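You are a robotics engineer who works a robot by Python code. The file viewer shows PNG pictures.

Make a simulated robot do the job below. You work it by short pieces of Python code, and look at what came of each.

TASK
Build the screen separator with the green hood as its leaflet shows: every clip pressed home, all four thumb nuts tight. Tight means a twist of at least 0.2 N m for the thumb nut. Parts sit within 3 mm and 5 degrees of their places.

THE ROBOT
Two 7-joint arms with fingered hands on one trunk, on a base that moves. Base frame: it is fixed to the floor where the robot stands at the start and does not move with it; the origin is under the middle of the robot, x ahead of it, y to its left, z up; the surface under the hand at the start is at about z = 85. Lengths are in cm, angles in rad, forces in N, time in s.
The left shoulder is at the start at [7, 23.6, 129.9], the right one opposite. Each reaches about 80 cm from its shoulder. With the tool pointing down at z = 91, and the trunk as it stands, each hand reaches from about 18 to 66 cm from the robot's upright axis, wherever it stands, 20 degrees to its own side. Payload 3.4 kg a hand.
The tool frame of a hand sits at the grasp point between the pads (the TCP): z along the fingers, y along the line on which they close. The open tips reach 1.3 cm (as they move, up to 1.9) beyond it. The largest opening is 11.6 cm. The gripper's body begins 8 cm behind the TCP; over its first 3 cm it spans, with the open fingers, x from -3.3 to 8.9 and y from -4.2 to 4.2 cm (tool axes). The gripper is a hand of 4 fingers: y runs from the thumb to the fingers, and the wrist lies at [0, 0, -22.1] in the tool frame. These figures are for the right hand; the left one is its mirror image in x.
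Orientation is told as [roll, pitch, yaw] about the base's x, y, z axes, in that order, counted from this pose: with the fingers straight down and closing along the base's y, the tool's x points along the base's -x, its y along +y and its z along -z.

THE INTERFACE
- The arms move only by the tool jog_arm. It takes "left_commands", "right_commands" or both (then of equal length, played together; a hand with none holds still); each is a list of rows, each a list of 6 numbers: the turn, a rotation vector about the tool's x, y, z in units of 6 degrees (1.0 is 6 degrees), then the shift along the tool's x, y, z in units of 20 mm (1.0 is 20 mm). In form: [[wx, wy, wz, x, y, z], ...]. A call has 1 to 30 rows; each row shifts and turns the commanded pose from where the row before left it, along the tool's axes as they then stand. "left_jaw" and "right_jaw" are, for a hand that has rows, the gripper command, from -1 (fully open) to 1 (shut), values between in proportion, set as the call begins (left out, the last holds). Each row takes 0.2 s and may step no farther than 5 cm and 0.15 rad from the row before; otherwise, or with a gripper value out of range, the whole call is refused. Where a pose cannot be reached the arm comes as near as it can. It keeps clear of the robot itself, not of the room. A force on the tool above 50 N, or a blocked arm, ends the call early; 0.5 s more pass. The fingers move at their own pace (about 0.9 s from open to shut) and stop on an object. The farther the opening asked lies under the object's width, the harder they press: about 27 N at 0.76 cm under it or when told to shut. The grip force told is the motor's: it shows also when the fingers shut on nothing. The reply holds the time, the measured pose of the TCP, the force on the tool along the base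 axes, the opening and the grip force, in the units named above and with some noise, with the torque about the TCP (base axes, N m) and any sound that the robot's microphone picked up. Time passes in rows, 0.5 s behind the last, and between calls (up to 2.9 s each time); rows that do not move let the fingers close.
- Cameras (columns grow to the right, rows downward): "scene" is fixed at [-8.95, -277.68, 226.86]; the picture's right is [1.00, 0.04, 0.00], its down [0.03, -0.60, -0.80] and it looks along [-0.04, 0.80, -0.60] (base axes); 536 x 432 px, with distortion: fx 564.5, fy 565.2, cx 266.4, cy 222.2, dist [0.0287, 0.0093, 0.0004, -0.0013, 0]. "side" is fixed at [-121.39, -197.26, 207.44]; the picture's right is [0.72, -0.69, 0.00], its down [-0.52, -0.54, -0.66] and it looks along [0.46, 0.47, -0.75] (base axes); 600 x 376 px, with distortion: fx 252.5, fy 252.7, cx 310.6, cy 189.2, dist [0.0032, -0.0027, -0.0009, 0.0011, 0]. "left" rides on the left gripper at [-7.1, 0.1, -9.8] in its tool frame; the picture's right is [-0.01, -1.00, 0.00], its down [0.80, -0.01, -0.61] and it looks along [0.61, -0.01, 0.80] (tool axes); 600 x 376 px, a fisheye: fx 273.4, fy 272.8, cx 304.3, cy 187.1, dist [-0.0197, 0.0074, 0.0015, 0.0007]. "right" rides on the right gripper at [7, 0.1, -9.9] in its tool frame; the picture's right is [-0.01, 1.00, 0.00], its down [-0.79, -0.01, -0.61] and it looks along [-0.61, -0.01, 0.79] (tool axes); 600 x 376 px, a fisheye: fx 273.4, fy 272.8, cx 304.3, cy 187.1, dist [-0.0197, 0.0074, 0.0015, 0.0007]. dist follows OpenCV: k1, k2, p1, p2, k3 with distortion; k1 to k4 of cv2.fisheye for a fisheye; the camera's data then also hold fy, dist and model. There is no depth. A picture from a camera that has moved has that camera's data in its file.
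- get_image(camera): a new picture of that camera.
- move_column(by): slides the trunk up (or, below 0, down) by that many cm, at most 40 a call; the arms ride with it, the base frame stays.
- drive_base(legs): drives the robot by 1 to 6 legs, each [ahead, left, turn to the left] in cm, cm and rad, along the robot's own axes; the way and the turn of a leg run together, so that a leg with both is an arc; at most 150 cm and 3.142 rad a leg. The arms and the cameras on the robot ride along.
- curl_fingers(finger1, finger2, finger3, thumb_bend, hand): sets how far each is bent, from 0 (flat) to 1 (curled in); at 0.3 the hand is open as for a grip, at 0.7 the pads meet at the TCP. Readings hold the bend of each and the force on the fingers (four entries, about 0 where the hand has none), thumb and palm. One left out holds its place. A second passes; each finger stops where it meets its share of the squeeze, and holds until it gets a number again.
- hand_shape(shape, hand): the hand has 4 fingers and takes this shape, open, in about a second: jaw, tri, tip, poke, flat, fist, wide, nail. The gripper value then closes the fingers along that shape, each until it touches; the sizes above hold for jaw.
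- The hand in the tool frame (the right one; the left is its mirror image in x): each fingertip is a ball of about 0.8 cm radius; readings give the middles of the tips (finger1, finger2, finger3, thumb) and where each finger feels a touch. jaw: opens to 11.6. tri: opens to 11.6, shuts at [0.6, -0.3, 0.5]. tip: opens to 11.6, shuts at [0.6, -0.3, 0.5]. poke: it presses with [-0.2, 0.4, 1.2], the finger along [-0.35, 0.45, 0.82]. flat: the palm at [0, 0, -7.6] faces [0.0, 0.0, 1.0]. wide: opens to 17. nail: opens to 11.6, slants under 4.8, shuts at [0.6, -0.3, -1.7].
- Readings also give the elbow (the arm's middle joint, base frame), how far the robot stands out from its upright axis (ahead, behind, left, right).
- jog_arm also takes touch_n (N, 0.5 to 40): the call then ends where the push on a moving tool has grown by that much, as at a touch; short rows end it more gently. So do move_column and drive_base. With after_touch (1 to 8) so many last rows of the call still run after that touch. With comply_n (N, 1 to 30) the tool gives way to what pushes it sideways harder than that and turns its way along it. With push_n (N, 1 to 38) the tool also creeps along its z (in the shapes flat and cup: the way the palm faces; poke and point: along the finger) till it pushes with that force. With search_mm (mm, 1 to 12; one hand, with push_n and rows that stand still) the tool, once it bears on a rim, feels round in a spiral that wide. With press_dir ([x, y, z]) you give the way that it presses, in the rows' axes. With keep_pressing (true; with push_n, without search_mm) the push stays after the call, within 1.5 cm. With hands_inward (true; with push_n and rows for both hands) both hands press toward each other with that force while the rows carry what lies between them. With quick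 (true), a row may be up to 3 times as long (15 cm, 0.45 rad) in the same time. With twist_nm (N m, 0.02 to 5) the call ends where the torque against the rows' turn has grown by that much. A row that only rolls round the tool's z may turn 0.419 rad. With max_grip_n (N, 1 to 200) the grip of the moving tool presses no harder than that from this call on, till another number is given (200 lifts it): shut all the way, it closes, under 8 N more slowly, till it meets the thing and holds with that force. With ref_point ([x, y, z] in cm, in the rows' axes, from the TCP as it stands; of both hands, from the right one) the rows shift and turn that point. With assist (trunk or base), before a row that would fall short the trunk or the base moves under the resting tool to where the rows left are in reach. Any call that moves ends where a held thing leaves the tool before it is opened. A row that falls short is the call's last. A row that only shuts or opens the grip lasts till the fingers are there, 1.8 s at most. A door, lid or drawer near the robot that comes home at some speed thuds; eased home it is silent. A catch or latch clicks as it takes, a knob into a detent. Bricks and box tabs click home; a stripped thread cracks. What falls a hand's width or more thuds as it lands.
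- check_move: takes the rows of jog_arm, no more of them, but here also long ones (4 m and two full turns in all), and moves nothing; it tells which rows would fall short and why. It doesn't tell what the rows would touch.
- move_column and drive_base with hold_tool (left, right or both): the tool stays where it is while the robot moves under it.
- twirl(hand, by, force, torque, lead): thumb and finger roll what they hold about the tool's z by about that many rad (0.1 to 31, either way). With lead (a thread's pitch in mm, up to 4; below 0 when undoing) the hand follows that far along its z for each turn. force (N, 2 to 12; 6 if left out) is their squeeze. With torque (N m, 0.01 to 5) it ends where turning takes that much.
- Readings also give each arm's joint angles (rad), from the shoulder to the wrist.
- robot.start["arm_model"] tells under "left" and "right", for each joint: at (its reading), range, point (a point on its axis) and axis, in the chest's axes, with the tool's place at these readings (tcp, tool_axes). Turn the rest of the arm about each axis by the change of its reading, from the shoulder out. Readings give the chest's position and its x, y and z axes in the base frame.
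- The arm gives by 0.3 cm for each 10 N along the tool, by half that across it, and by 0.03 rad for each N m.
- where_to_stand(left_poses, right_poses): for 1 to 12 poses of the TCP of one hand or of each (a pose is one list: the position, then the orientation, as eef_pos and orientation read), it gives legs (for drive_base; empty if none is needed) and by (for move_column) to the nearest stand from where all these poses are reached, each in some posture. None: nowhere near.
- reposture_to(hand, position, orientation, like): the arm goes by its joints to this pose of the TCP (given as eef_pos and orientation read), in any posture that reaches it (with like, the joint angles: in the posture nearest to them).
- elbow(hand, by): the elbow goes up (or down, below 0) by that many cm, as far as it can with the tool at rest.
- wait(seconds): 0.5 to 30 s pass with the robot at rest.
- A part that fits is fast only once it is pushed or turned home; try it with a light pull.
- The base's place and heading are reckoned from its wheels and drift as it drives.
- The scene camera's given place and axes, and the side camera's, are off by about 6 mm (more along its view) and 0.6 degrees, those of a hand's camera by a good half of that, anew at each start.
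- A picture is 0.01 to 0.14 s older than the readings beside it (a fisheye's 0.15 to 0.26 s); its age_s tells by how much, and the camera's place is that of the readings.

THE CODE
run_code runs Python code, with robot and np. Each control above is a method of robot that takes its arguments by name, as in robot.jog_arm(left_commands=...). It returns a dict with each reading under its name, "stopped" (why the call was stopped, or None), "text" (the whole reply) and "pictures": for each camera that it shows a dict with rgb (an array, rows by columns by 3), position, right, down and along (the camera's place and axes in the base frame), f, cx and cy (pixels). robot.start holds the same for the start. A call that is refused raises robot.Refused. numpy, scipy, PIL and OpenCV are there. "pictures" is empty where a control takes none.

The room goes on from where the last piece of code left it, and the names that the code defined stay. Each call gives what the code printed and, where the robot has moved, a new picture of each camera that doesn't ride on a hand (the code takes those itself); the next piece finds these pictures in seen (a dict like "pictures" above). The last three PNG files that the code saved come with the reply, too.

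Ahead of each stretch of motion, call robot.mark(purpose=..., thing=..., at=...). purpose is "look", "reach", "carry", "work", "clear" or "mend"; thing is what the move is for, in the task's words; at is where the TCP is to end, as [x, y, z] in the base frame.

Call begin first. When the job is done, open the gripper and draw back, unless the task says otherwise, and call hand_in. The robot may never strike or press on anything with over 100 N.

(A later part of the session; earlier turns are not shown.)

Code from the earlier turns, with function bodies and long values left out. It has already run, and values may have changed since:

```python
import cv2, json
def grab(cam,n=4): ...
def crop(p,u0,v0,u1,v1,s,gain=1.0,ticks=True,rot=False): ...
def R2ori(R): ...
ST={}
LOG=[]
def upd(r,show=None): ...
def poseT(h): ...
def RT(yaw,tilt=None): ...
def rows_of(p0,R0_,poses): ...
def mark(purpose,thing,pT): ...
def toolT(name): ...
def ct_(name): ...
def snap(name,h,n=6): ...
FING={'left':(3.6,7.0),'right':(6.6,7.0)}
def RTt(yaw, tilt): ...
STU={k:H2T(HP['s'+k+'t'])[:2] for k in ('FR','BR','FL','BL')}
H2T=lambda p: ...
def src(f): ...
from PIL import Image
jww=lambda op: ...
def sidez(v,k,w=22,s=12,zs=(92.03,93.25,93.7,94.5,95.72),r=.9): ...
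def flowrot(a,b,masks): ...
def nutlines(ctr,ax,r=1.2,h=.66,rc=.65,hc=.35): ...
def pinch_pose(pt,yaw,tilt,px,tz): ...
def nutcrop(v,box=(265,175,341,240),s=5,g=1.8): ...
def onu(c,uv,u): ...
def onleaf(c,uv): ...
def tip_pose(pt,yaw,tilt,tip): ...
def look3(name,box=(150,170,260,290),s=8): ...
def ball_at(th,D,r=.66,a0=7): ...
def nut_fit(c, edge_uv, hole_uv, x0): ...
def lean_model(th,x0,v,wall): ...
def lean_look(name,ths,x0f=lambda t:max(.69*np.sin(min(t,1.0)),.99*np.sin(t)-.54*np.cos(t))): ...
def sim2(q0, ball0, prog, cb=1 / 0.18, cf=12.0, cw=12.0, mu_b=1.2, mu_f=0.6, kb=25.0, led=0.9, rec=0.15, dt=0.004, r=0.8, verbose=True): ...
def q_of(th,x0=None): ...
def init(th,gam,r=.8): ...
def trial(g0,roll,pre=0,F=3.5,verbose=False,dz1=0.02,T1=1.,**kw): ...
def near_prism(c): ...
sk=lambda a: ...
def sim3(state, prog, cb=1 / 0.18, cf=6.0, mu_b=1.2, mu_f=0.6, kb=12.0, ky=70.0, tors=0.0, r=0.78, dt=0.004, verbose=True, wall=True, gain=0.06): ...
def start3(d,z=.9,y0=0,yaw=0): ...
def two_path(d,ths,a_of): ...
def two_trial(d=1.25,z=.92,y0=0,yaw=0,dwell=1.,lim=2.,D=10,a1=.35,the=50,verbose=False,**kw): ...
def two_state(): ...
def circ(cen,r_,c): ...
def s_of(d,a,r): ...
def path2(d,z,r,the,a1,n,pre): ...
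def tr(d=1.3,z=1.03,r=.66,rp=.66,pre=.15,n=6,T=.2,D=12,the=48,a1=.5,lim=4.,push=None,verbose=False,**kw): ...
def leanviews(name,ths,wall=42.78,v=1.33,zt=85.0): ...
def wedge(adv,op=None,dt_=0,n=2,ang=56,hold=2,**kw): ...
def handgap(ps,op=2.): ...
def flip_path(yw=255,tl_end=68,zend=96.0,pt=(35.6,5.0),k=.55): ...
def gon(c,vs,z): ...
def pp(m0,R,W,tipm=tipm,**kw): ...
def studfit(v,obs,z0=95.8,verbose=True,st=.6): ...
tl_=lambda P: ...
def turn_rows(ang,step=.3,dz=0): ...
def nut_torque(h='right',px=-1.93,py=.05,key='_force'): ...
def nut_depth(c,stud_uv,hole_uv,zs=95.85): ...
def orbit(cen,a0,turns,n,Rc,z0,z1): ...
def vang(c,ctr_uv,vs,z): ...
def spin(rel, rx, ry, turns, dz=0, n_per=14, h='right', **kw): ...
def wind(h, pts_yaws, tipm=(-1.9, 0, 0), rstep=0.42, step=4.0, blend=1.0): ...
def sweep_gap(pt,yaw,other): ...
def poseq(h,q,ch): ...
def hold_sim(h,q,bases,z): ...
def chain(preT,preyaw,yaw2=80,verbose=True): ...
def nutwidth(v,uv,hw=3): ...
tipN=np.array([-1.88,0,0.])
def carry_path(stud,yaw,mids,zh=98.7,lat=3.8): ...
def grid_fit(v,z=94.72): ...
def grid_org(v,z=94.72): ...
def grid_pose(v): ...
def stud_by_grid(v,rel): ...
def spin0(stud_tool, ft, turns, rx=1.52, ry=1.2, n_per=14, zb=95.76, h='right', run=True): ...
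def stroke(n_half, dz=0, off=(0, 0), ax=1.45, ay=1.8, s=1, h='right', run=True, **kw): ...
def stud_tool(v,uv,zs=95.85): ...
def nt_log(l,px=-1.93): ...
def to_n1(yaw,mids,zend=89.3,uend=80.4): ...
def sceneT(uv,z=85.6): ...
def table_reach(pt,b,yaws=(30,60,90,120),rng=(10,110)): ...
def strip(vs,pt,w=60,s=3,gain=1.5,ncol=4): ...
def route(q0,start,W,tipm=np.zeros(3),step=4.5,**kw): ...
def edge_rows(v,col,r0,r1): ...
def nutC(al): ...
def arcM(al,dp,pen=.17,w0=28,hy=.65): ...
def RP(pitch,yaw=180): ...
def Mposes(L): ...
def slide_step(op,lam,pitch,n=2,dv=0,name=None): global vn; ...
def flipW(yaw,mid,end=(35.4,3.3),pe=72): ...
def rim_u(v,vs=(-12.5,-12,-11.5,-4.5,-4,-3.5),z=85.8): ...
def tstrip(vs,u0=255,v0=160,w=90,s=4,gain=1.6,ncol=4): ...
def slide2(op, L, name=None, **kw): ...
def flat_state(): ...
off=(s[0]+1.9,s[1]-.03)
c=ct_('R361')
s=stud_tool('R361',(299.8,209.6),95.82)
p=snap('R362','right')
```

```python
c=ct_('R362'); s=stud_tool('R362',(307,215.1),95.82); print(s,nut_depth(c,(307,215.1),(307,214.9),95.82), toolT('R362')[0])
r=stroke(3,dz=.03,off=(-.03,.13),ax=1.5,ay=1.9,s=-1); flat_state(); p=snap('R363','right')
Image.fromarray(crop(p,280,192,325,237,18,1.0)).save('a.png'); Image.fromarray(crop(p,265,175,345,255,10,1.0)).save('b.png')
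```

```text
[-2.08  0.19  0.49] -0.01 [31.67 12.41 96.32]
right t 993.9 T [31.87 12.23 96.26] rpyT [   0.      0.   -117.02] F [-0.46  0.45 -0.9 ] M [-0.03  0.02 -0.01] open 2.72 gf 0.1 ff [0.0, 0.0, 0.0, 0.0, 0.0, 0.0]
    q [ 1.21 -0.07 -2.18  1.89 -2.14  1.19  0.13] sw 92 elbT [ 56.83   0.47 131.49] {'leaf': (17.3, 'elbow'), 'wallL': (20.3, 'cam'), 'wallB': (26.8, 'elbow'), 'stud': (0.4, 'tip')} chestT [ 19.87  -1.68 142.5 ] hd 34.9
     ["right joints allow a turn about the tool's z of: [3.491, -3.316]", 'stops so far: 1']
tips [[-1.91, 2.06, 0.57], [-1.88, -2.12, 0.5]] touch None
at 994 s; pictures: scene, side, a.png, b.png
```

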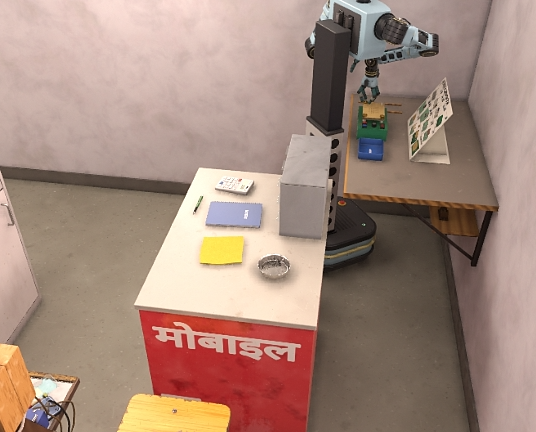

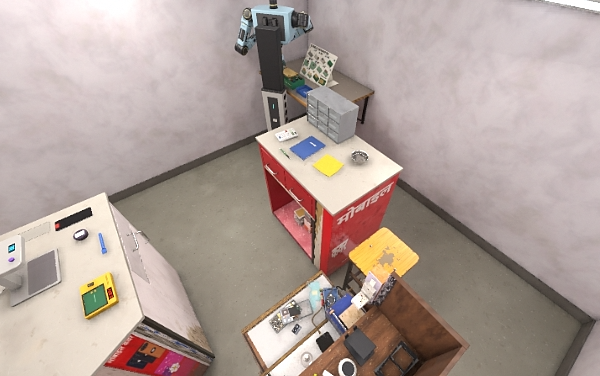

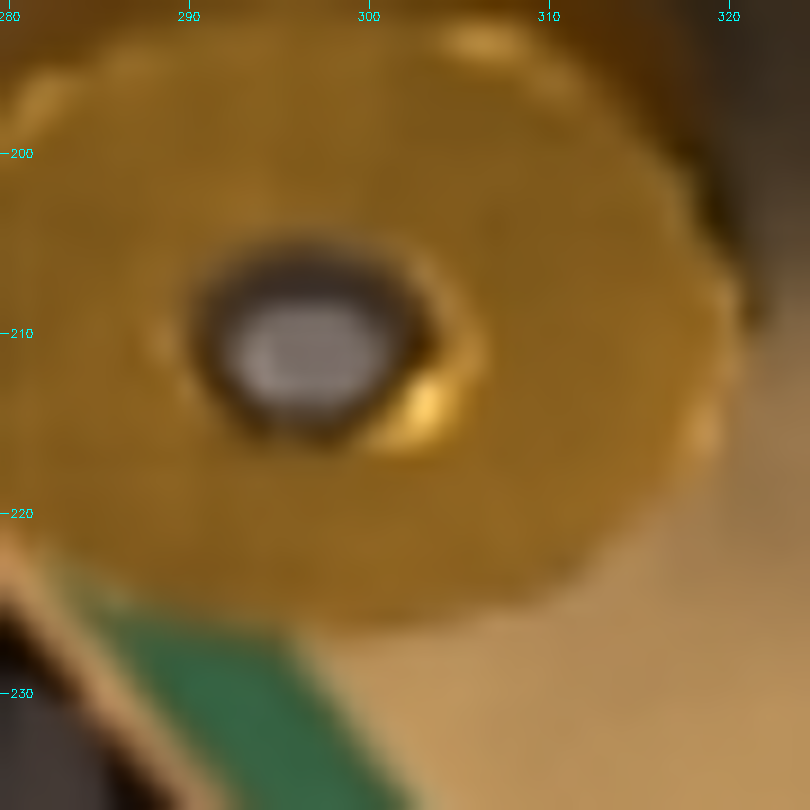

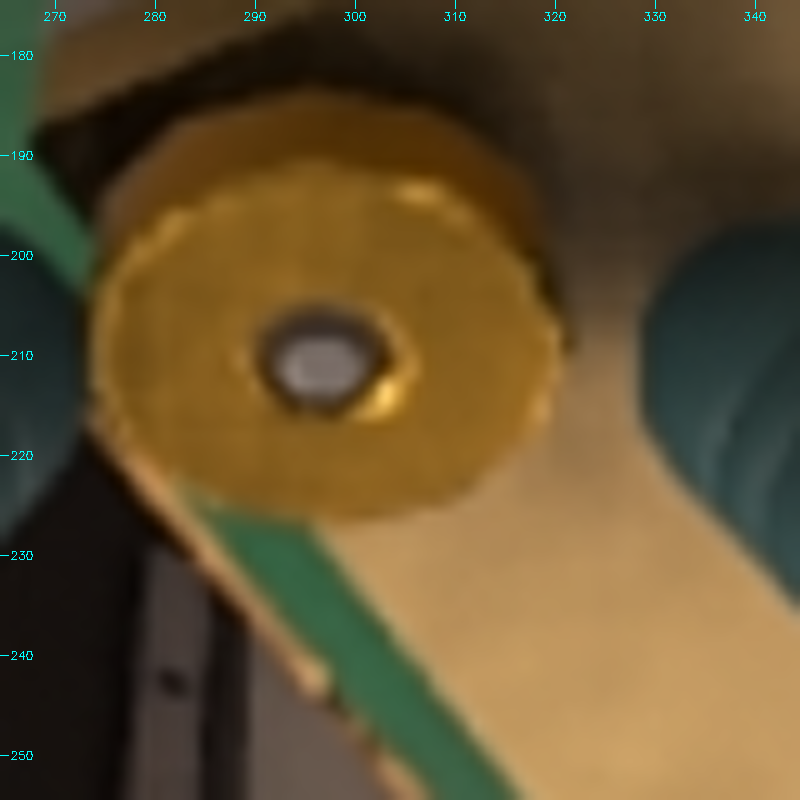

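```python
c=ct_('R363'); s=stud_tool('R363',(296.6,211.2),95.82); print(s,nut_depth(c,(296.6,211.2),(296.9,210.3),95.82), toolT('R363')[0])
vang(c,(296.9,210.3),[(296.5,190.5),(308,193),(317.5,200),(321,209),(285,193.7),(276.5,201.5),(298,226.5),(309,224.5)],95.75)
P,R=poseT('right'); Sg=P+R@s; print(Sg)
for y in (228,257):
    print(y,handgap([(np.r_[Sg[:2],97.05]-RT(y)@tipN,RT(y))],11.6))
```

```text
[-1.77 -0.32  0.45] -0.07 [31.87 12.22 96.27]
[ 3.  6.  6.  7. 30.  2.  5.  4.] [1.25 1.23 1.2  1.2  1.19 1.14 1.15 1.18]
[30.78 10.8  95.81]
228 5.7
257 3.8
at 994 s; pictures: none, as the robot has not moved
```

```python
P,R=poseT('right'); Sg=np.r_[(P+R@s)[:2]*.7+np.array([30.87,10.54])*.3,0]
tg=np.r_[Sg[:2],97.05]-RT(257)@np.array([-1.87,0,0]); mark('reach','thumb nut',tg)
ps=[(P+[0,0,.5],RT(246)),((P+tg)/2+[0,0,.6],RT(252)),(tg,RT(257))]
r=upd(robot.jog_arm(right_commands=rows_of(P,R,ps)+[[0]*6],right_jaw=-1.),'right'); p=snap('R364','right')
Image.fromarray(tstrip(['R260','R352','R364'],ncol=3,s=6,gain=1.)).save('a.png')
```

```text
right t 995.0 T [31.33 12.57 97.07] rpyT [   0.06   -0.11 -102.87] F [-0.06  0.5   0.2 ] M [-0.    0.03  0.01] open 11.57 gf 0.0 ff [0.1, 0.1, 0.0, 0.0, 0.1, 0.1]
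    q [ 1.25 -0.12 -2.19  1.89 -2.09  1.17 -0.09] sw 89 elbT [ 56.4    1.67 132.58] {'leaf': (18.3, 'elbow'), 'wallL': (19.2, 'cam'), 'wallB': (27.3, 'elbow'), 'stud': (1.9, 'tip')} chestT [ 19.93  -1.66 142.34] hd 34.9
     ["right joints allow a turn about the tool's z of: [3.84, -3.142]", 'stops so far: 1']
at 995 s; pictures: scene, side, a.png
```

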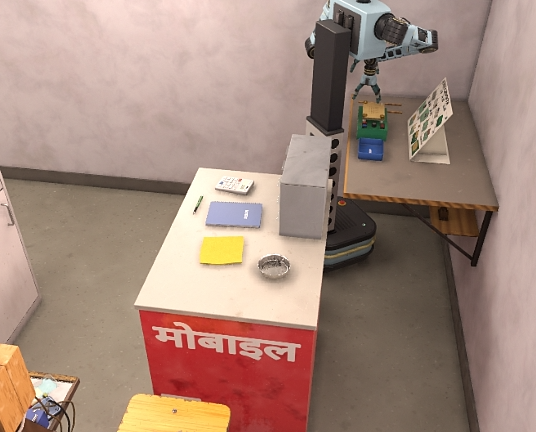

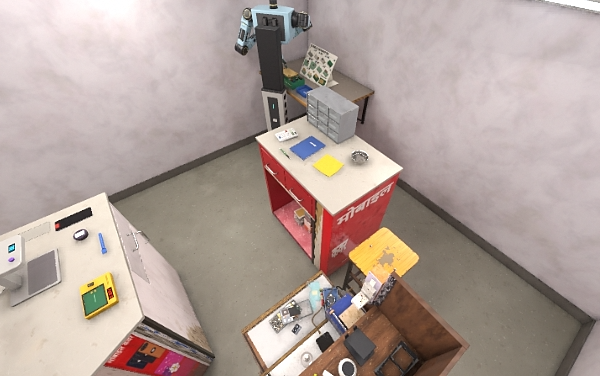

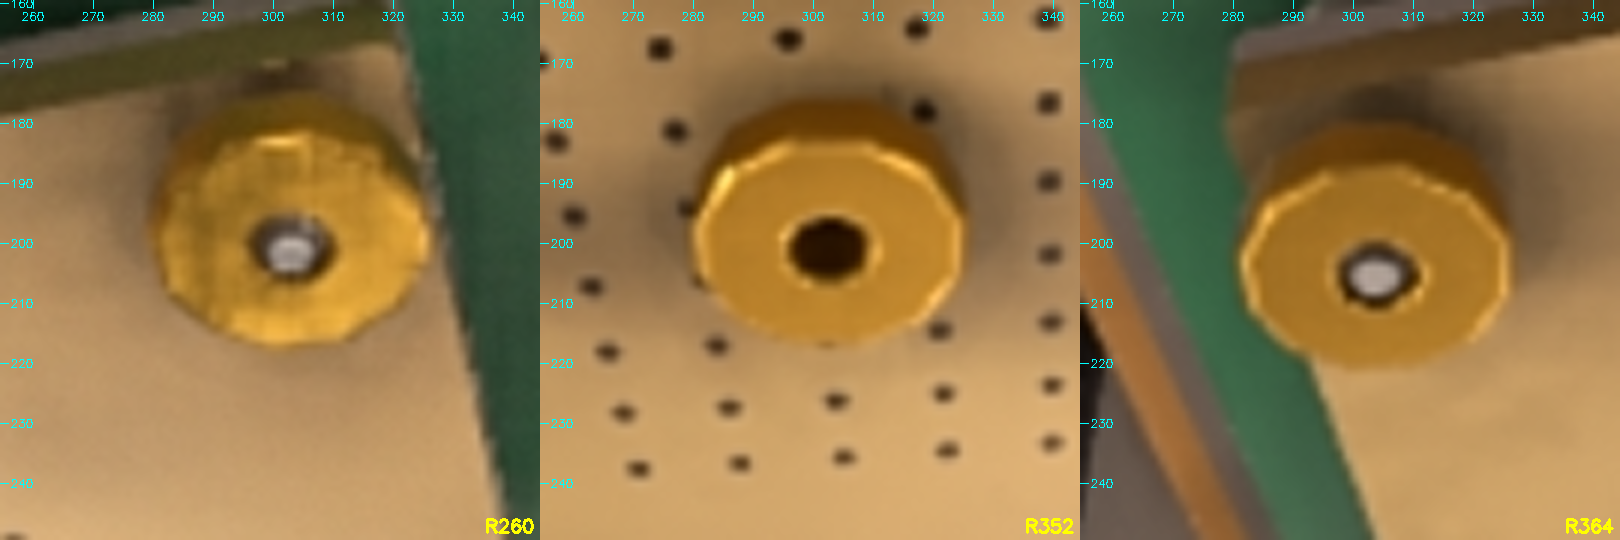

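```python
print(stud_tool('R364',(303.8,205.6),95.82))
r=upd(robot.jog_arm(right_commands=[[0,0,0,-.23/2,.02/2,.02/2]]))
mark('work','thumb nut',np.r_[STU['FL'],97.05]-RT(100)@tipN)
r=upd(robot.hand_shape(shape='flat',hand='right'),'right'); flat_state(); FING['right']=(3.2,5.9)
r=upd(robot.jog_arm(right_commands=[[0]*6]*3,push_n=2),'right'); flat_state(); p=snap('R365','right')
```

```text
[-2.1   0.03  1.24]
right t 996.7 T [31.2  12.29 96.91] rpyT [   0.11   -0.11 -102.87] F [0.2  0.02 0.6 ] M [0.01 0.   0.03] open 0.0 gf 0.0 ff [0.0, 1.1, 0.7, 0.0, 0.0, 0.0]
    q [ 1.25 -0.12 -2.19  1.9  -2.1   1.17 -0.08] sw 89 elbT [ 56.34   1.63 132.43] {'leaf': (18.3, 'elbow'), 'wallL': (19.5, 'cam'), 'wallB': (27.2, 'elbow'), 'stud': (1.9, 'tip')} chestT [ 19.95  -1.66 142.35] hd 34.9
     ['right_touch: [-, [-1.77, 1.17, 1.41], [-1.92, -1.21, 1.41], -]', 'stops so far: 1']
tips [[-1.87, 1.51, 1.4], [-1.96, -1.55, 1.47]] touch [None, [-1.77, 1.17, 1.41], [-1.92, -1.21, 1.41], None]
right t 997.9 T [31.18 12.31 96.91] rpyT [   0.06   -0.29 -102.98] F [-1.22 -1.56  4.6 ] M [-0.11  0.01 -0.03] open 0.0 gf 0.2 ff [0.1, 0.0, 0.0, 0.1, 0.1, 0.0]
    q [ 1.25 -0.12 -2.19  1.89 -2.09  1.17 -0.09] sw 89 elbT [ 56.34   1.63 132.43] {'leaf': (18.3, 'elbow'), 'wallL': (19.4, 'cam'), 'wallB': (27.3, 'elbow'), 'stud': (2.0, 'tip')} chestT [ 19.89  -1.68 142.35] hd 34.9
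     ['left_mean force: [0.09, -0.02, -0.3]', 'right_mean force: [0.12, 0.08, 2.15]', "right joints allow a turn about the tool's z of: [3.665, -3.142]", 'stops so far: 1']
tips [[-1.87, 1.51, 1.4], [-1.95, -1.37, 1.46]] touch None
at 998 s; pictures: scene, side
```

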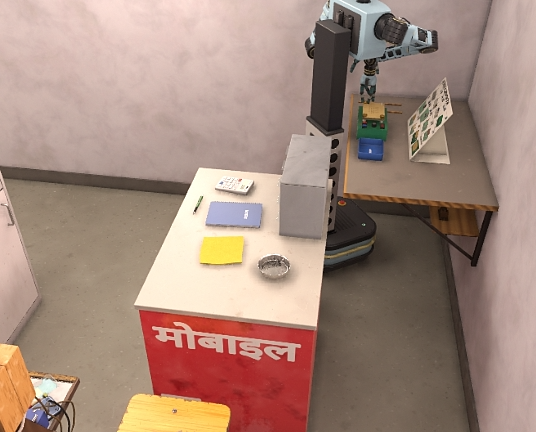

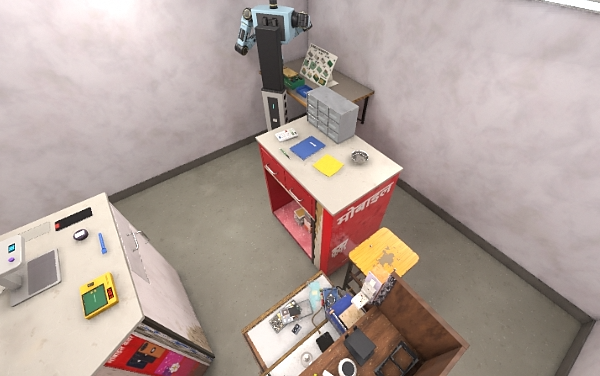

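```python
Image.fromarray(tstrip(['R261','R266','R353','R365','R287','R288','R291','R294'],u0=235,v0=140,w=130,ncol=4,s=3,gain=1.3)).save('a.png')
for i in [314,315,316,317,328,329,330,340,341,342,361,362,363,366,367,375,376,387,388,389]+list(range(len(LOG)-16,len(LOG))):
    L_=LOG[i]
    if L_.get('right_shape')!='flat': continue
    tp=np.array(L_['right_fingertips']); print(i,L_['time'],np.round(L_['right_eef_pos'][2],2),'F',np.round(L_['right_force'],0).tolist(),'ff',np.round(L_['right_finger forces'][:5],1).tolist(),'y',tp[:,1].round(2).tolist(),'z',tp[:,2].round(2).tolist(),np.round(L_['right_bend'],2).tolist(),L_['right_gripper_force'])
```

```text
314 652.3 96.98 F [-10.0, -10.0, 31.0] ff [0.1, 0.3, 0.4, 0.0, 0.0] y [2.89, 1.55, -1.79, 2.13] z [1.46, 1.4, 1.43, 0.23] [0.52, 0.61, 0.6, 0.0] 0.0
315 653.5 97.02 F [-1.0, -1.0, 7.0] ff [0.0, 5.6, 8.9, 0.0, 0.0] y [3.1, 1.33, -1.46, 2.32] z [1.5, 1.43, 1.4, 0.08] [0.5, 0.62, 0.6, 0.0] 0.1
316 654.3 97.29 F [-0.0, 1.0, -0.0] ff [0.0, 6.1, 6.1, 0.1, 0.0] y [3.05, 1.43, -1.36, 2.12] z [1.45, 1.41, 1.49, 0.02] [0.51, 0.61, 0.62, 0.0] 0.1
317 656.1 98.35 F [1.0, 0.0, -0.0] ff [0.0, 10.6, 10.4, 0.0, 0.1] y [3.05, 1.43, -1.21, 2.12] z [1.45, 1.38, 1.37, 0.02] [0.51, 0.61, 0.63, 0.0] 0.1
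328 698.4 97.06 F [1.0, 0.0, 1.0] ff [0.1, 2.2, 1.6, 0.1, 0.0] y [3.13, 1.8, -1.84, 1.96] z [1.52, 1.4, 1.35, 0.13] [0.51, 0.59, 0.58, 0.0] 0.1
329 699.6 97.05 F [-1.0, -0.0, 1.0] ff [0.0, 6.7, 8.5, 0.0, 0.0] y [3.22, 1.73, -1.62, 2.16] z [1.53, 1.38, 1.43, 0.23] [0.51, 0.59, 0.59, 0.0] 0.0
330 703.6 96.94 F [1.0, 0.0, 2.0] ff [0.1, 22.6, 22.7, 0.0, 0.0] y [3.22, 1.73, -1.59, 2.16] z [1.53, 1.38, 1.36, 0.23] [0.51, 0.6, 0.6, 0.0] 0.0
340 726.8 87.23 F [1.0, 0.0, 0.0] ff [0.1, 1.6, 1.8, 0.0, 0.0] y [2.92, 1.69, -2.01, 1.76] z [1.43, 1.33, 1.42, 0.29] [0.52, 0.6, 0.58, 0.0] 0.2
341 728.0 87.23 F [-0.0, 0.0, 3.0] ff [0.1, 8.0, 7.4, 0.0, 0.0] y [2.96, 1.77, -1.62, 1.87] z [1.51, 1.41, 1.44, 0.26] [0.52, 0.59, 0.6, 0.0] 0.1
342 728.8 87.45 F [-1.0, 0.0, 0.0] ff [0.1, 10.5, 10.5, 0.0, 0.1] y [2.96, 1.57, -1.8, 1.87] z [1.51, 1.38, 1.29, 0.26] [0.52, 0.61, 0.59, 0.0] 0.1
361 794.6 97.04 F [-1.0, 0.0, -0.0] ff [0.0, 1.2, 1.9, 0.1, 0.0] y [3.24, 1.83, -1.93, 2.1] z [1.39, 1.54, 1.49, 0.18] [0.5, 0.58, 0.58, 0.0] 0.1
362 795.8 97.07 F [0.0, -0.0, 1.0] ff [0.1, 3.8, 3.8, 0.0, 0.0] y [3.28, 1.48, -1.4, 2.49] z [1.5, 1.51, 1.38, 0.04] [0.5, 0.61, 0.62, 0.0] 0.1
363 797.4 97.05 F [-0.0, 0.0, -0.0] ff [0.1, 2.8, 2.8, 0.0, 0.1] y [3.13, 1.28, -1.61, 2.49] z [1.54, 1.43, 1.42, 0.04] [0.51, 0.61, 0.6, 0.0] 0.1
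366 800.5 97.05 F [-2.0, 2.0, 14.0] ff [0.0, 1.1, 0.3, 0.0, 0.1] y [2.87, 1.72, -1.63, 2.14] z [1.49, 1.4, 1.37, 0.2] [0.52, 0.6, 0.61, 0.0] 0.2
367 801.7 97.03 F [-0.0, 4.0, 0.0] ff [0.0, 4.1, 1.5, 0.0, 0.0] y [3.12, 1.46, -1.29, 2.37] z [1.44, 1.36, 1.4, 0.05] [0.51, 0.61, 0.62, 0.0] 0.1
375 815.4 97.06 F [-1.0, -0.0, 0.0] ff [0.0, 1.7, 1.6, 0.0, 0.0] y [3.17, 1.6, -1.57, 2.4] z [1.52, 1.36, 1.41, -0.01] [0.5, 0.59, 0.6, 0.0] 0.1
376 816.6 97.02 F [0.0, -0.0, 0.0] ff [0.0, 3.0, 2.3, 0.0, 0.0] y [3.17, 1.53, -1.4, 2.48] z [1.52, 1.33, 1.4, -0.02] [0.5, 0.61, 0.61, 0.0] 0.0
387 837.0 87.39 F [-0.0, 0.0, 0.0] ff [0.0, 1.4, 1.5, 0.1, 0.0] y [3.21, 1.89, -1.82, 2.14] z [1.48, 1.49, 1.47, 0.19] [0.5, 0.58, 0.59, 0.0] 0.0
388 838.3 87.19 F [1.0, -1.0, 5.0] ff [0.0, 7.0, 9.2, 0.1, 0.1] y [3.21, 1.72, -1.64, 2.14] z [1.48, 1.36, 1.38, 0.19] [0.5, 0.6, 0.6, 0.0] 0.0
389 845.1 98.37 F [-1.0, -1.0, -1.0] ff [0.1, 0.0, 0.1, 0.0, 0.1] y [3.21, 1.0, -1.17, 2.0] z [1.48, 1.29, 1.47, 0.15] [0.5, 0.64, 0.63, 0.0] 0.0
440 952.6 97.09 F [0.0, 0.0, 1.0] ff [0.0, 1.9, 2.4, 0.0, 0.0] y [2.81, 1.96, -1.69, 2.02] z [1.44, 1.34, 1.37, 0.22] [0.52, 0.58, 0.6, 0.0] 0.1
441 953.9 97.04 F [-1.0, -0.0, -0.0] ff [0.0, 2.2, 2.2, 0.0, 0.0] y [3.22, 1.56, -1.51, 2.39] z [1.52, 1.48, 1.41, 0.05] [0.5, 0.61, 0.61, 0.0] 0.2
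442 955.7 97.4 F [-0.0, 0.0, -0.0] ff [0.1, 4.6, 4.7, 0.1, 0.0] y [3.25, 1.56, -1.44, 2.55] z [1.46, 1.48, 1.41, -0.1] [0.5, 0.61, 0.62, 0.0] 0.1
443 958.2 98.7 F [1.0, -1.0, -0.0] ff [0.0, 9.7, 9.7, 0.0, 0.0] y [3.25, 1.56, -1.15, 2.55] z [1.46, 1.48, 1.35, -0.1] [0.5, 0.61, 0.63, 0.0] 0.2
444 961.9 97.58 F [-1.0, -1.0, 0.0] ff [0.0, 18.8, 19.3, 0.0, 0.1] y [3.25, 1.26, -1.22, 2.55] z [1.46, 1.4, 1.44, -0.1] [0.5, 0.62, 0.62, 0.0] 0.0
445 967.3 97.31 F [0.0, -2.0, 4.0] ff [0.0, 21.9, 22.4, 0.0, 0.0] y [3.25, 1.26, -1.22, 2.55] z [1.46, 1.4, 1.44, -0.1] [0.5, 0.62, 0.62, 0.0] 0.2
454 996.7 96.91 F [0.0, 0.0, 1.0] ff [0.0, 1.1, 0.7, 0.0, 0.0] y [2.98, 1.51, -1.55, 2.38] z [1.47, 1.4, 1.47, 0.12] [0.51, 0.61, 0.6, 0.0] 0.0
455 997.9 96.91 F [-1.0, -1.0, 5.0] ff [0.1, 0.0, 0.0, 0.1, 0.1] y [3.28, 1.51, -1.37, 2.37] z [1.57, 1.4, 1.46, -0.02] [0.49, 0.61, 0.61, 0.0] 0.2
at 998 s; pictures: a.png
```

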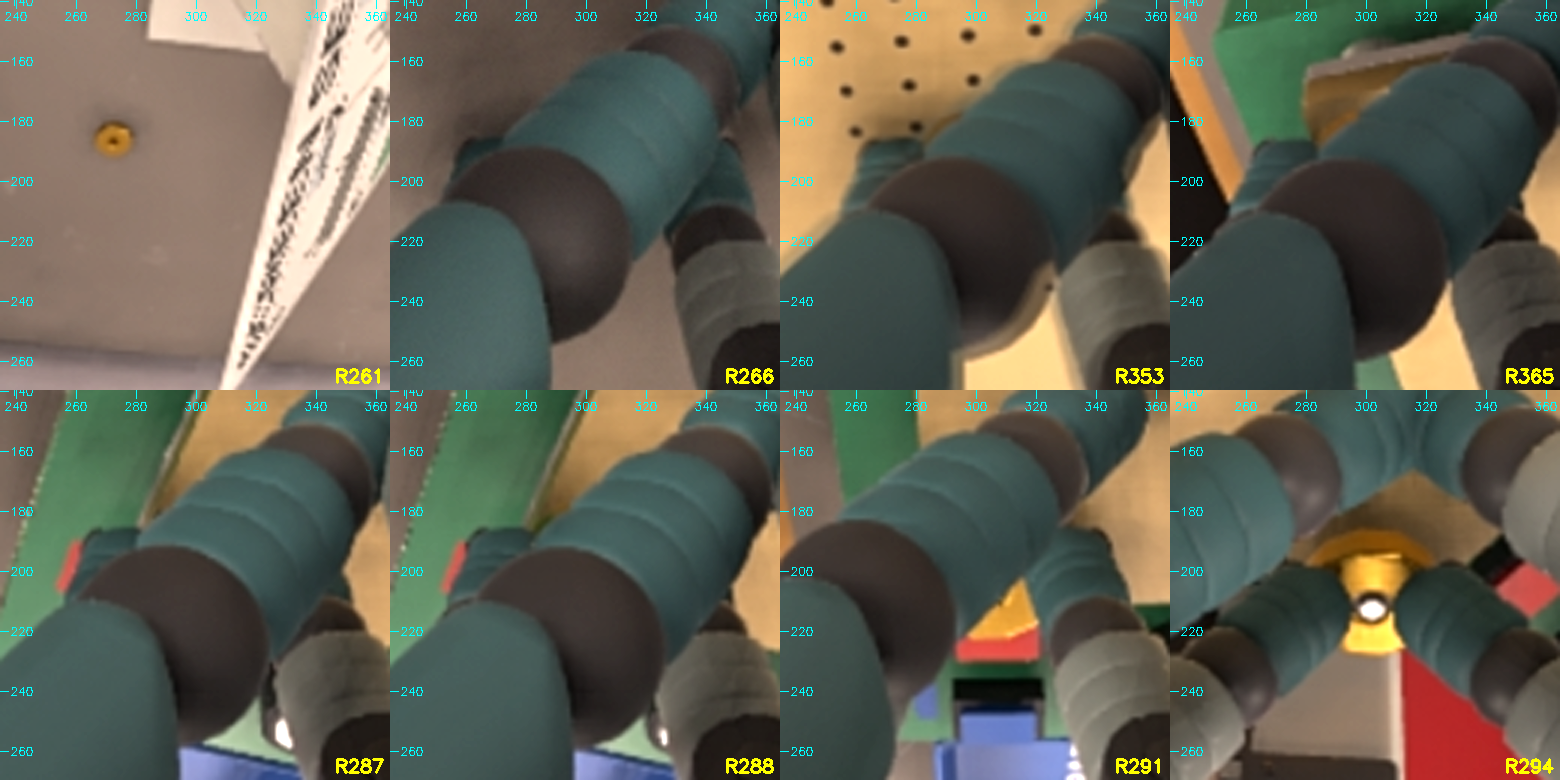

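```python
r=upd(robot.jog_arm(right_commands=[[0,0,0,0,0,-.2/2]]+[[0]*6]*5),'right'); flat_state(); print(ST['right_fingertips'])
```

```text
right t 999.7 T [31.21 12.31 96.94] rpyT [   0.11   -0.11 -102.92] F [ 1.51  0.79 -1.  ] M [ 0.01 -0.02  0.02] open 0.0 gf 0.0 ff [0.0, 5.3, 3.8, 0.0, 0.1, 0.0]
    q [ 1.25 -0.12 -2.19  1.9  -2.1   1.17 -0.08] sw 89 elbT [ 56.34   1.63 132.43] {'leaf': (18.3, 'elbow'), 'wallL': (19.4, 'cam'), 'wallB': (27.2, 'elbow'), 'stud': (2.0, 'tip')} chestT [ 19.98  -1.66 142.34] hd 34.9
     ['left_mean force: [0.03, -0.09, 0.12]', 'right_mean force: [0.59, -0.59, -0.76]', 'right_touch: [-, [-1.86, 1.25, 1.42], [-1.91, -1.13, 1.39], -]', "right joints allow a turn about the tool's z of: [3.665, -3.142]", 'stops so far: 1']
tips [[-1.84, 1.36, 1.47], [-1.95, -1.37, 1.46]] touch [None, [-1.86, 1.25, 1.42], [-1.91, -1.13, 1.39], None]
[[1.89, 3.17, 1.53], [-1.84, 1.36, 1.47], [-1.95, -1.37, 1.46], [1.91, 2.4, -0.01]]
at 1000 s; pictures: scene, side
```

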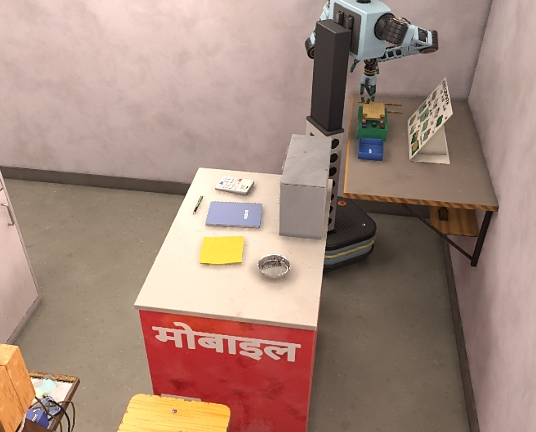

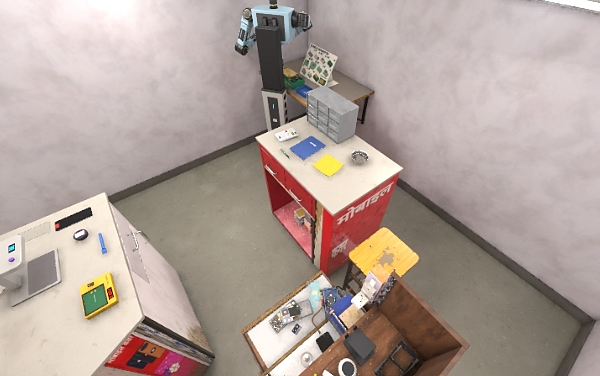

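```python
r=upd(robot.wait(seconds=3),'right'); flat_state(); print(ST['right_fingertips'])
```

```text
right t 1002.7 T [31.16 12.33 96.94] rpyT [   0.     -0.11 -102.92] F [ 1.5   0.09 -1.6 ] M [-0.01 -0.04  0.03] open 0.0 gf 0.0 ff [0.0, 11.7, 10.8, 0.0, 0.1, 0.0]
    q [ 1.25 -0.12 -2.19  1.9  -2.1   1.17 -0.08] sw 89 elbT [ 56.34   1.63 132.43] {'leaf': (18.3, 'elbow'), 'wallL': (19.4, 'cam'), 'wallB': (27.2, 'elbow'), 'stud': (2.0, 'tip')} chestT [ 19.94  -1.65 142.34] hd 34.9
     ['left_mean force: [-0.03, 0.02, 0.01]', 'right_mean force: [1.21, -0.54, -1.04]', 'right_touch: [-, [-1.95, 1.21, 1.4], [-1.93, -1.06, 1.35], -]', 'stops so far: 1']
tips [[-1.84, 1.36, 1.47], [-1.86, -1.29, 1.47]] touch [None, [-1.95, 1.21, 1.4], [-1.93, -1.06, 1.35], None]
[[1.89, 3.17, 1.53], [-1.84, 1.36, 1.47], [-1.86, -1.29, 1.47], [1.91, 2.4, -0.01]]
at 1003 s; pictures: scene, side
```

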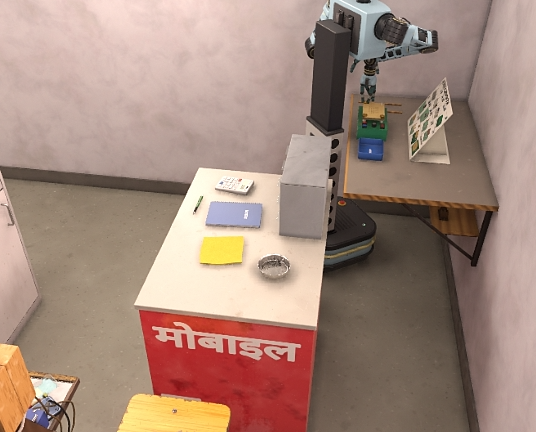

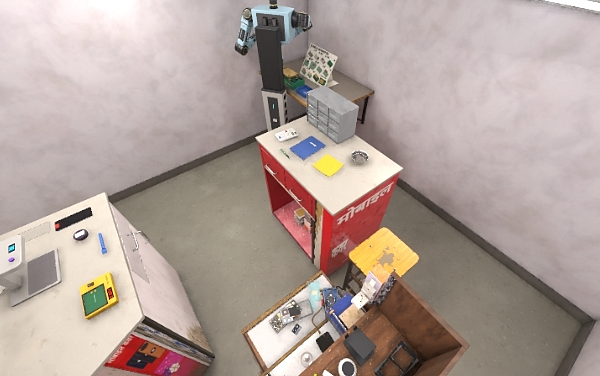

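```python
r=upd(robot.jog_arm(right_commands=turn_rows(3.1,.12),ref_point=[-1.88,.03,1.4],twist_nm=.15),'right'); flat_state(); print('torque',nut_torque())
```

```text
right t 1005.8 T [32.63 10.53 97.16] rpyT [   0.23    0.11 -177.99] F [ 0.21 -0.88  0.9 ] M [-0.01 -0.03  0.05] open 0.0 gf 0.1 ff [0.0, 14.4, 14.2, 0.1, 0.1, 0.0]
    q [ 1.02  0.1  -2.04  1.97 -2.29  1.38  1.08] sw 108 elbT [ 58.02  -4.67 127.05] {'leaf': (13.0, 'elbow'), 'wallL': (26.2, 'knuckle'), 'wallB': (25.8, 'elbow'), 'stud': (2.2, 'tip')} chestT [ 19.94  -1.63 142.34] hd 34.9
    STOPPED: stopped in row 13 (right hand): the torque grew by the amount asked; the commanded pose is now the measured one
     ['right_touch: [-, [-1.84, 1.22, 1.41], [-1.89, -1.1, 1.43], -]', "right joints allow a turn about the tool's z of: [2.443, -4.538]", 'stops so far: 1', 'stopped in row 13 (right hand): the torque grew by the amount asked; the commanded pose is now the measured one']
tips [[-1.84, 1.36, 1.47], [-1.86, -1.29, 1.47]] touch [None, [-1.84, 1.22, 1.41], [-1.89, -1.1, 1.43], None]
torque 0.032782318289589225
at 1006 s; pictures: scene, side
```

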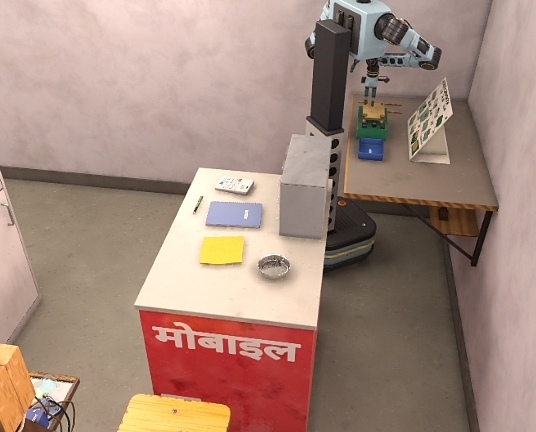

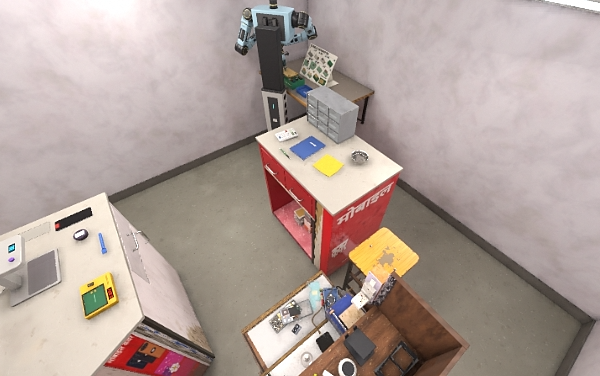

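```python
def tighten(ang,step=.07,dz=0,hold=3,**kw):
    r=upd(robot.jog_arm(right_commands=turn_rows(ang,step,dz)+[[0]*6]*hold,ref_point=[-1.87,.04,1.4],**kw),'right'); flat_state()
    print('torque %.3f'%nut_torque(), 'with mean force %.3f'%nut_torque(key='_mean force') if 'right_mean force' in r else ''); return r
r=tighten(.52,dz=.08)
```

```text
right t 1008.8 T [32.51  9.87 97.03] rpyT [  0.06   0.17 152.5 ] F [ 1.44  3.81 -0.7 ] M [-0.39  0.22  0.1 ] open 0.0 gf 0.1 ff [0.0, 4.1, 2.5, 0.0, 0.0, 0.0]
    q [ 0.9   0.17 -1.96  2.   -2.39  1.46  1.53] sw 117 elbT [ 57.09  -7.   124.73] {'leaf': (11.5, 'elbow'), 'wallL': (26.7, 'knuckle'), 'wallB': (26.3, 'elbow'), 'stud': (2.2, 'tip')} chestT [ 19.95  -1.6  142.34] hd 34.9
     ['left_mean force: [0.06, -0.25, 0.01]', 'right_mean force: [1.09, 1.92, 1.42]', 'right_touch: [-, [-2.01, 1.35, 1.35], [-1.78, -0.99, 1.44], -]', "right joints allow a turn about the tool's z of: [1.92, -5.061]", 'stops so far: 1']
tips [[-1.89, 1.45, 1.39], [-1.86, -1.29, 1.47]] touch [None, [-2.01, 1.35, 1.35], [-1.78, -0.99, 1.44], None]
torque 0.178 with mean force 0.143
at 1009 s; pictures: scene, side
```

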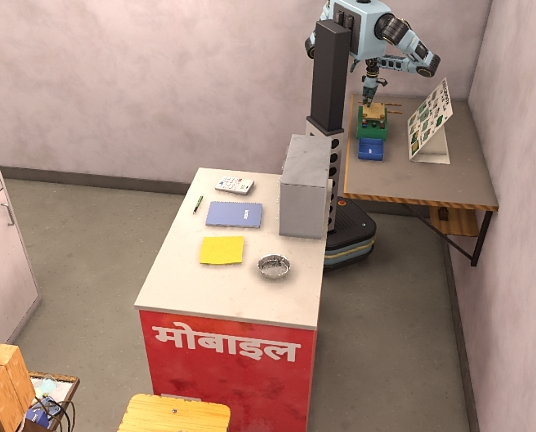

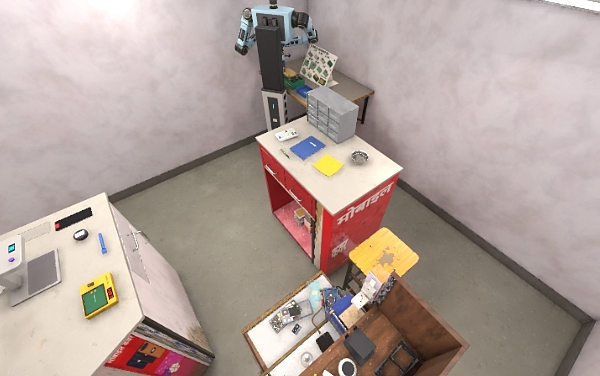

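```python
p=snap('R366','right'); Image.fromarray(cv2.resize(p['rgb'],None,fx=2,fy=2)).save('a.png')
pl=grab('left'); Image.fromarray(cv2.resize(pl['rgb'],None,fx=2,fy=2)).save('b.png')
ps_=grab('scene'); Image.fromarray(crop(ps_,320,20,450,160,6,1.1)).save('c.png')
print(LOG[-1]['text'])
```

```text
time: 1008.8
left_eef_pos: [33.04, 29.27, 104.15]
left_orientation: [0.001, -0.006, -1.699]
left_force: [0.0, -1.1, 0.0]
left_mean force: [0.06, -0.25, 0.01]
left_moment: [0.03, 0.03, -0.02]
left_opening: 12.94
left_gripper_force: 0.1
left_shape: wide
left_bend: [0.24, 0.24, 0.24, 0.31]
left_finger forces: [0.1, 0.1, 0.1, 0.0, 0.0, 0.0]
left_fingertips: [[-1.91, 7.26, 0.12], [1.83, 7.24, 0.15], [1.96, -7.16, 0.09], [-1.84, -7.28, 0.04]]
left_joint angles: [-0.401, 0.377, -0.133, 2.428, 0.314, -1.943, -0.215]
left_elbow: [3.69, 25.65, 117.79]
right_eef_pos: [33.59, 6.48, 97.03]
right_orientation: [0.001, 0.003, 2.537]
right_force: [1.9, 3.6, -0.7]
right_mean force: [1.09, 1.92, 1.42]
right_moment: [-0.36, 0.27, 0.1]
right_opening: 0.0
right_gripper_force: 0.1
right_shape: flat
right_bend: [0.49, 0.6, 0.61, 0.0]
right_finger forces: [0.0, 4.1, 2.5, 0.0, 0.0, 0.0]
right_fingertips: [[1.85, 3.43, 1.47], [-1.89, 1.45, 1.39], [-1.86, -1.29, 1.47], [1.92, 2.48, -0.17]]
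right_touch: [-, [-2.01, 1.35, 1.35], [-1.78, -0.99, 1.44], -]
right_joint angles: [0.899, 0.173, -1.963, 1.998, -2.388, 1.464, 1.529]
right_elbow: [55.88, -13.31, 124.73]
right joints allow a turn about the tool's z of: [1.92, -5.061]
trunk travel left (down, up): [-93.2, 0.8]
robot x, y, heading: [19.25, -3.5, 0.484]
stands out: [35.6, 26.3, 39.7, 32.3]
chest position: [19.7, -3.34, 142.34]
chest axes: [[0.8855, 0.4647, -0.0017], [-0.4647, 0.8855, -0.0012], [0.0009, 0.0018, 1.0]]
stops so far: 1
at 1010 s; pictures: a.png, b.png, c.png
```

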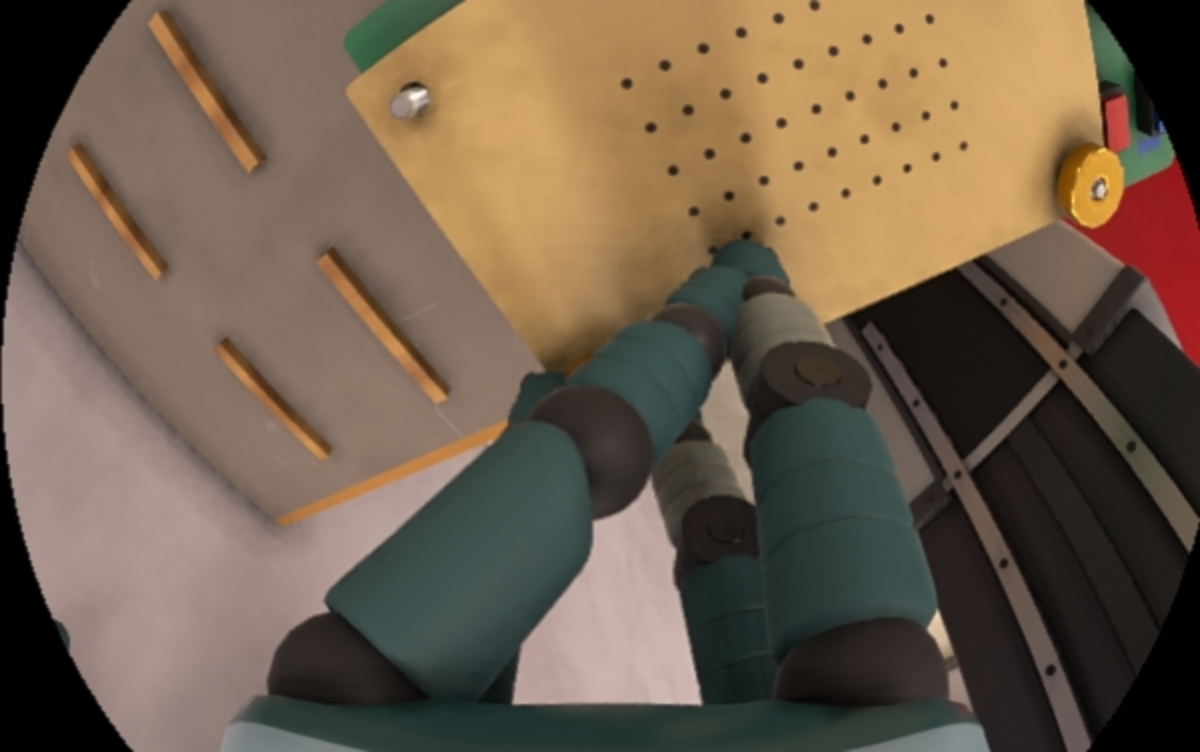

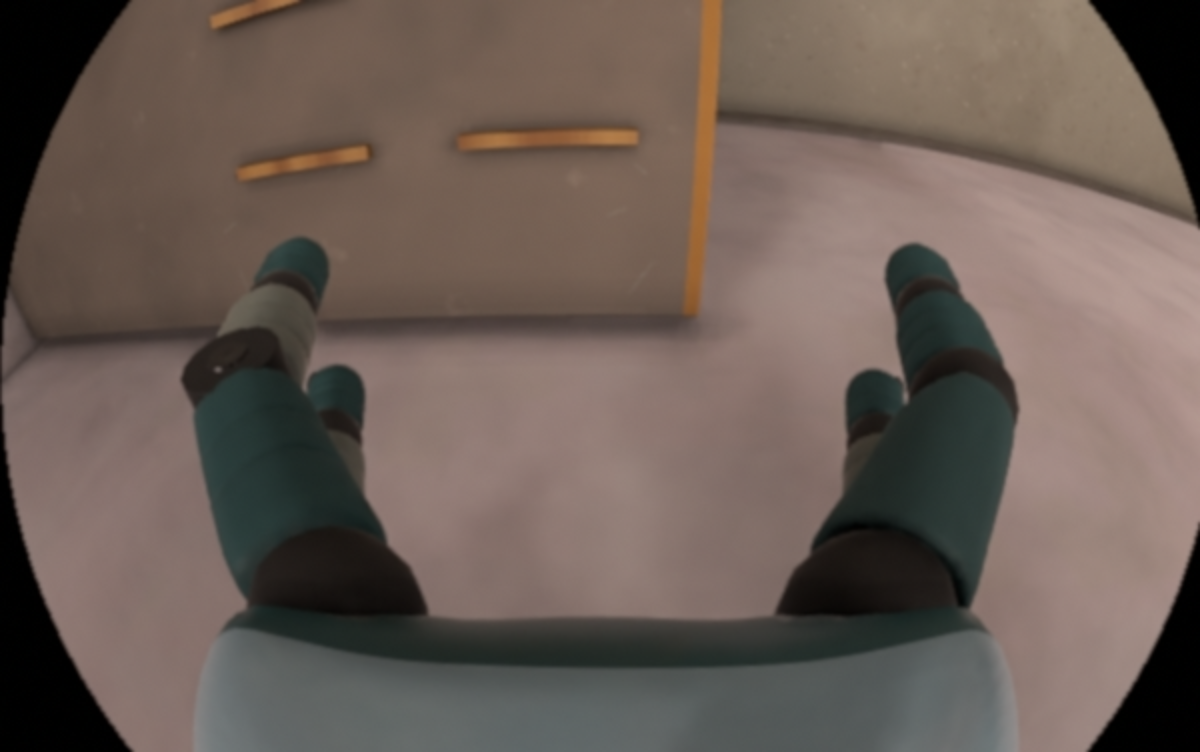

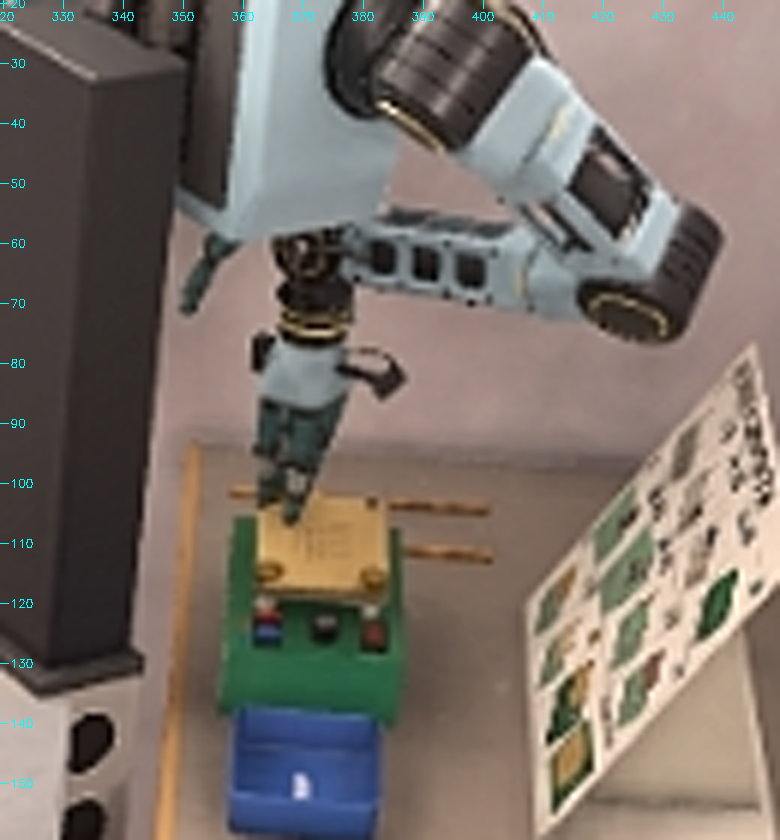

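```python
P,R=poseT('right'); tp=np.array([-1.87,.04,1.42]); m=P+R@tp; y0=np.degrees(R2ori(R)[2])%360
ps=[(m+[0,0,dz]-RTt(y0,pt)@tp,RTt(y0,pt)) for dz,pt in ((.04,2),(.08,4))]
r=upd(robot.jog_arm(right_commands=rows_of(P,R,ps)+[[0]*6]*8),'right'); flat_state(); print(ST['right_fingertips'],nut_torque())
```

```text
right t 1012.3 T [32.43  9.77 97.17] rpyT [  0.06   3.72 152.16] F [-0.95 -1.23 -0.5 ] M [ 0.02 -0.03  0.05] open 0.0 gf 0.0 ff [0.0, 8.4, 7.9, 0.0, 0.0, 0.0]
    q [ 0.89  0.12 -1.97  1.97 -2.38  1.53  1.56] sw 117 elbT [ 56.69  -6.26 124.38] {'leaf': (12.0, 'elbow'), 'wallL': (26.8, 'knuckle'), 'wallB': (27.2, 'elbow'), 'stud': (2.2, 'tip')} chestT [ 19.91  -1.69 142.34] hd 34.9
     ['left_mean force: [0.33, -0.04, -0.04]', 'right_mean force: [-0.49, 0.01, -0.77]', 'right_touch: [-, [-1.89, 1.22, 1.37], [-1.89, -1.12, 1.4], -]', "right joints allow a turn about the tool's z of: [1.92, -4.887]", 'stops so far: 1']
tips [[-1.91, 1.44, 1.4], [-1.85, -1.35, 1.4]] touch [None, [-1.89, 1.22, 1.37], [-1.89, -1.12, 1.4], None]
[[1.88, 3.25, 1.54], [-1.91, 1.44, 1.4], [-1.85, -1.35, 1.4], [1.86, 2.42, -0.01]] 0.020631458769714825
at 1012 s; pictures: scene, side
```

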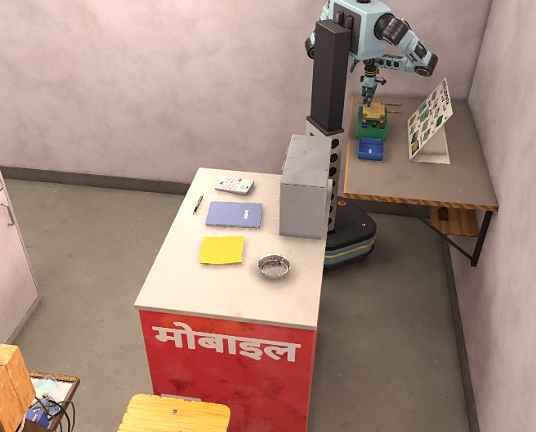

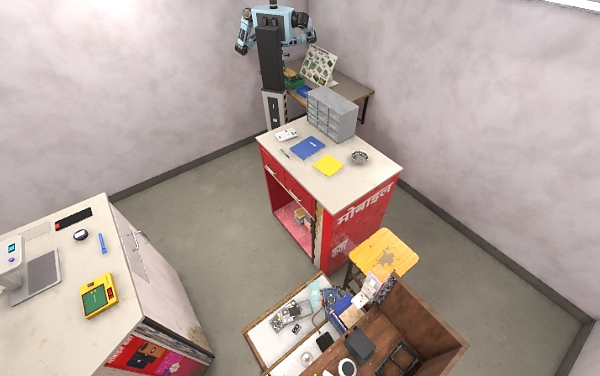

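```python
def vturn(ang,step=.08,pre=0,hold=3,dz=0,ref=(-1.87,.04,1.42),**kw):
    P,R=poseT('right'); ax=R.T@np.array([0,0,-1.]); ax[1]=0; ax/=np.linalg.norm(ax)
    rows=[[0]*6]*pre+[list(ax*a[2])+list(ax*a[5]) for a in turn_rows(ang,step,dz)]+[[0]*6]*hold
    r=upd(robot.jog_arm(right_commands=[[float(x) for x in a] for a in rows],ref_point=list(ref),**kw),'right'); flat_state()
    print('torque %.3f'%nut_torque(), 'with mean force %.3f'%nut_torque(key='_mean force') if 'right_mean force' in r else ''); return r
r=vturn(1.45,step=.08,pre=6,hold=3,twist_nm=.2)
```

```text
right t 1015.0 T [32.13  9.23 97.12] rpyT [  0.     3.5  139.38] F [ 1.33 -0.94  0.5 ] M [-0.05 -0.03  0.21] open 0.0 gf 0.1 ff [0.0, 17.5, 16.3, 0.1, 0.1, 0.0]
    q [ 0.84  0.14 -1.93  1.97 -2.41  1.57  1.74] sw 121 elbT [ 55.96  -7.03 123.53] {'leaf': (11.6, 'elbow'), 'wallL': (27.3, 'knuckle'), 'wallB': (27.6, 'elbow'), 'stud': (2.1, 'tip')} chestT [ 20.03  -1.68 142.37] hd 34.9
    STOPPED: stopped in row 11 (right hand): the torque grew by the amount asked; the commanded pose is now the measured one
     ['right_touch: [-, [-1.91, 1.13, 1.4], [-1.81, -1.3, 1.34], -]', "right joints allow a turn about the tool's z of: [1.571, -5.236]", 'stops so far: 1', 'stopped in row 11 (right hand): the torque grew by the amount asked; the commanded pose is now the measured one']
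tips [[-1.95, 1.32, 1.42], [-1.85, -1.35, 1.4]] touch [None, [-1.91, 1.13, 1.4], [-1.81, -1.3, 1.34], None]
torque 0.212
at 1015 s; pictures: scene, side
```

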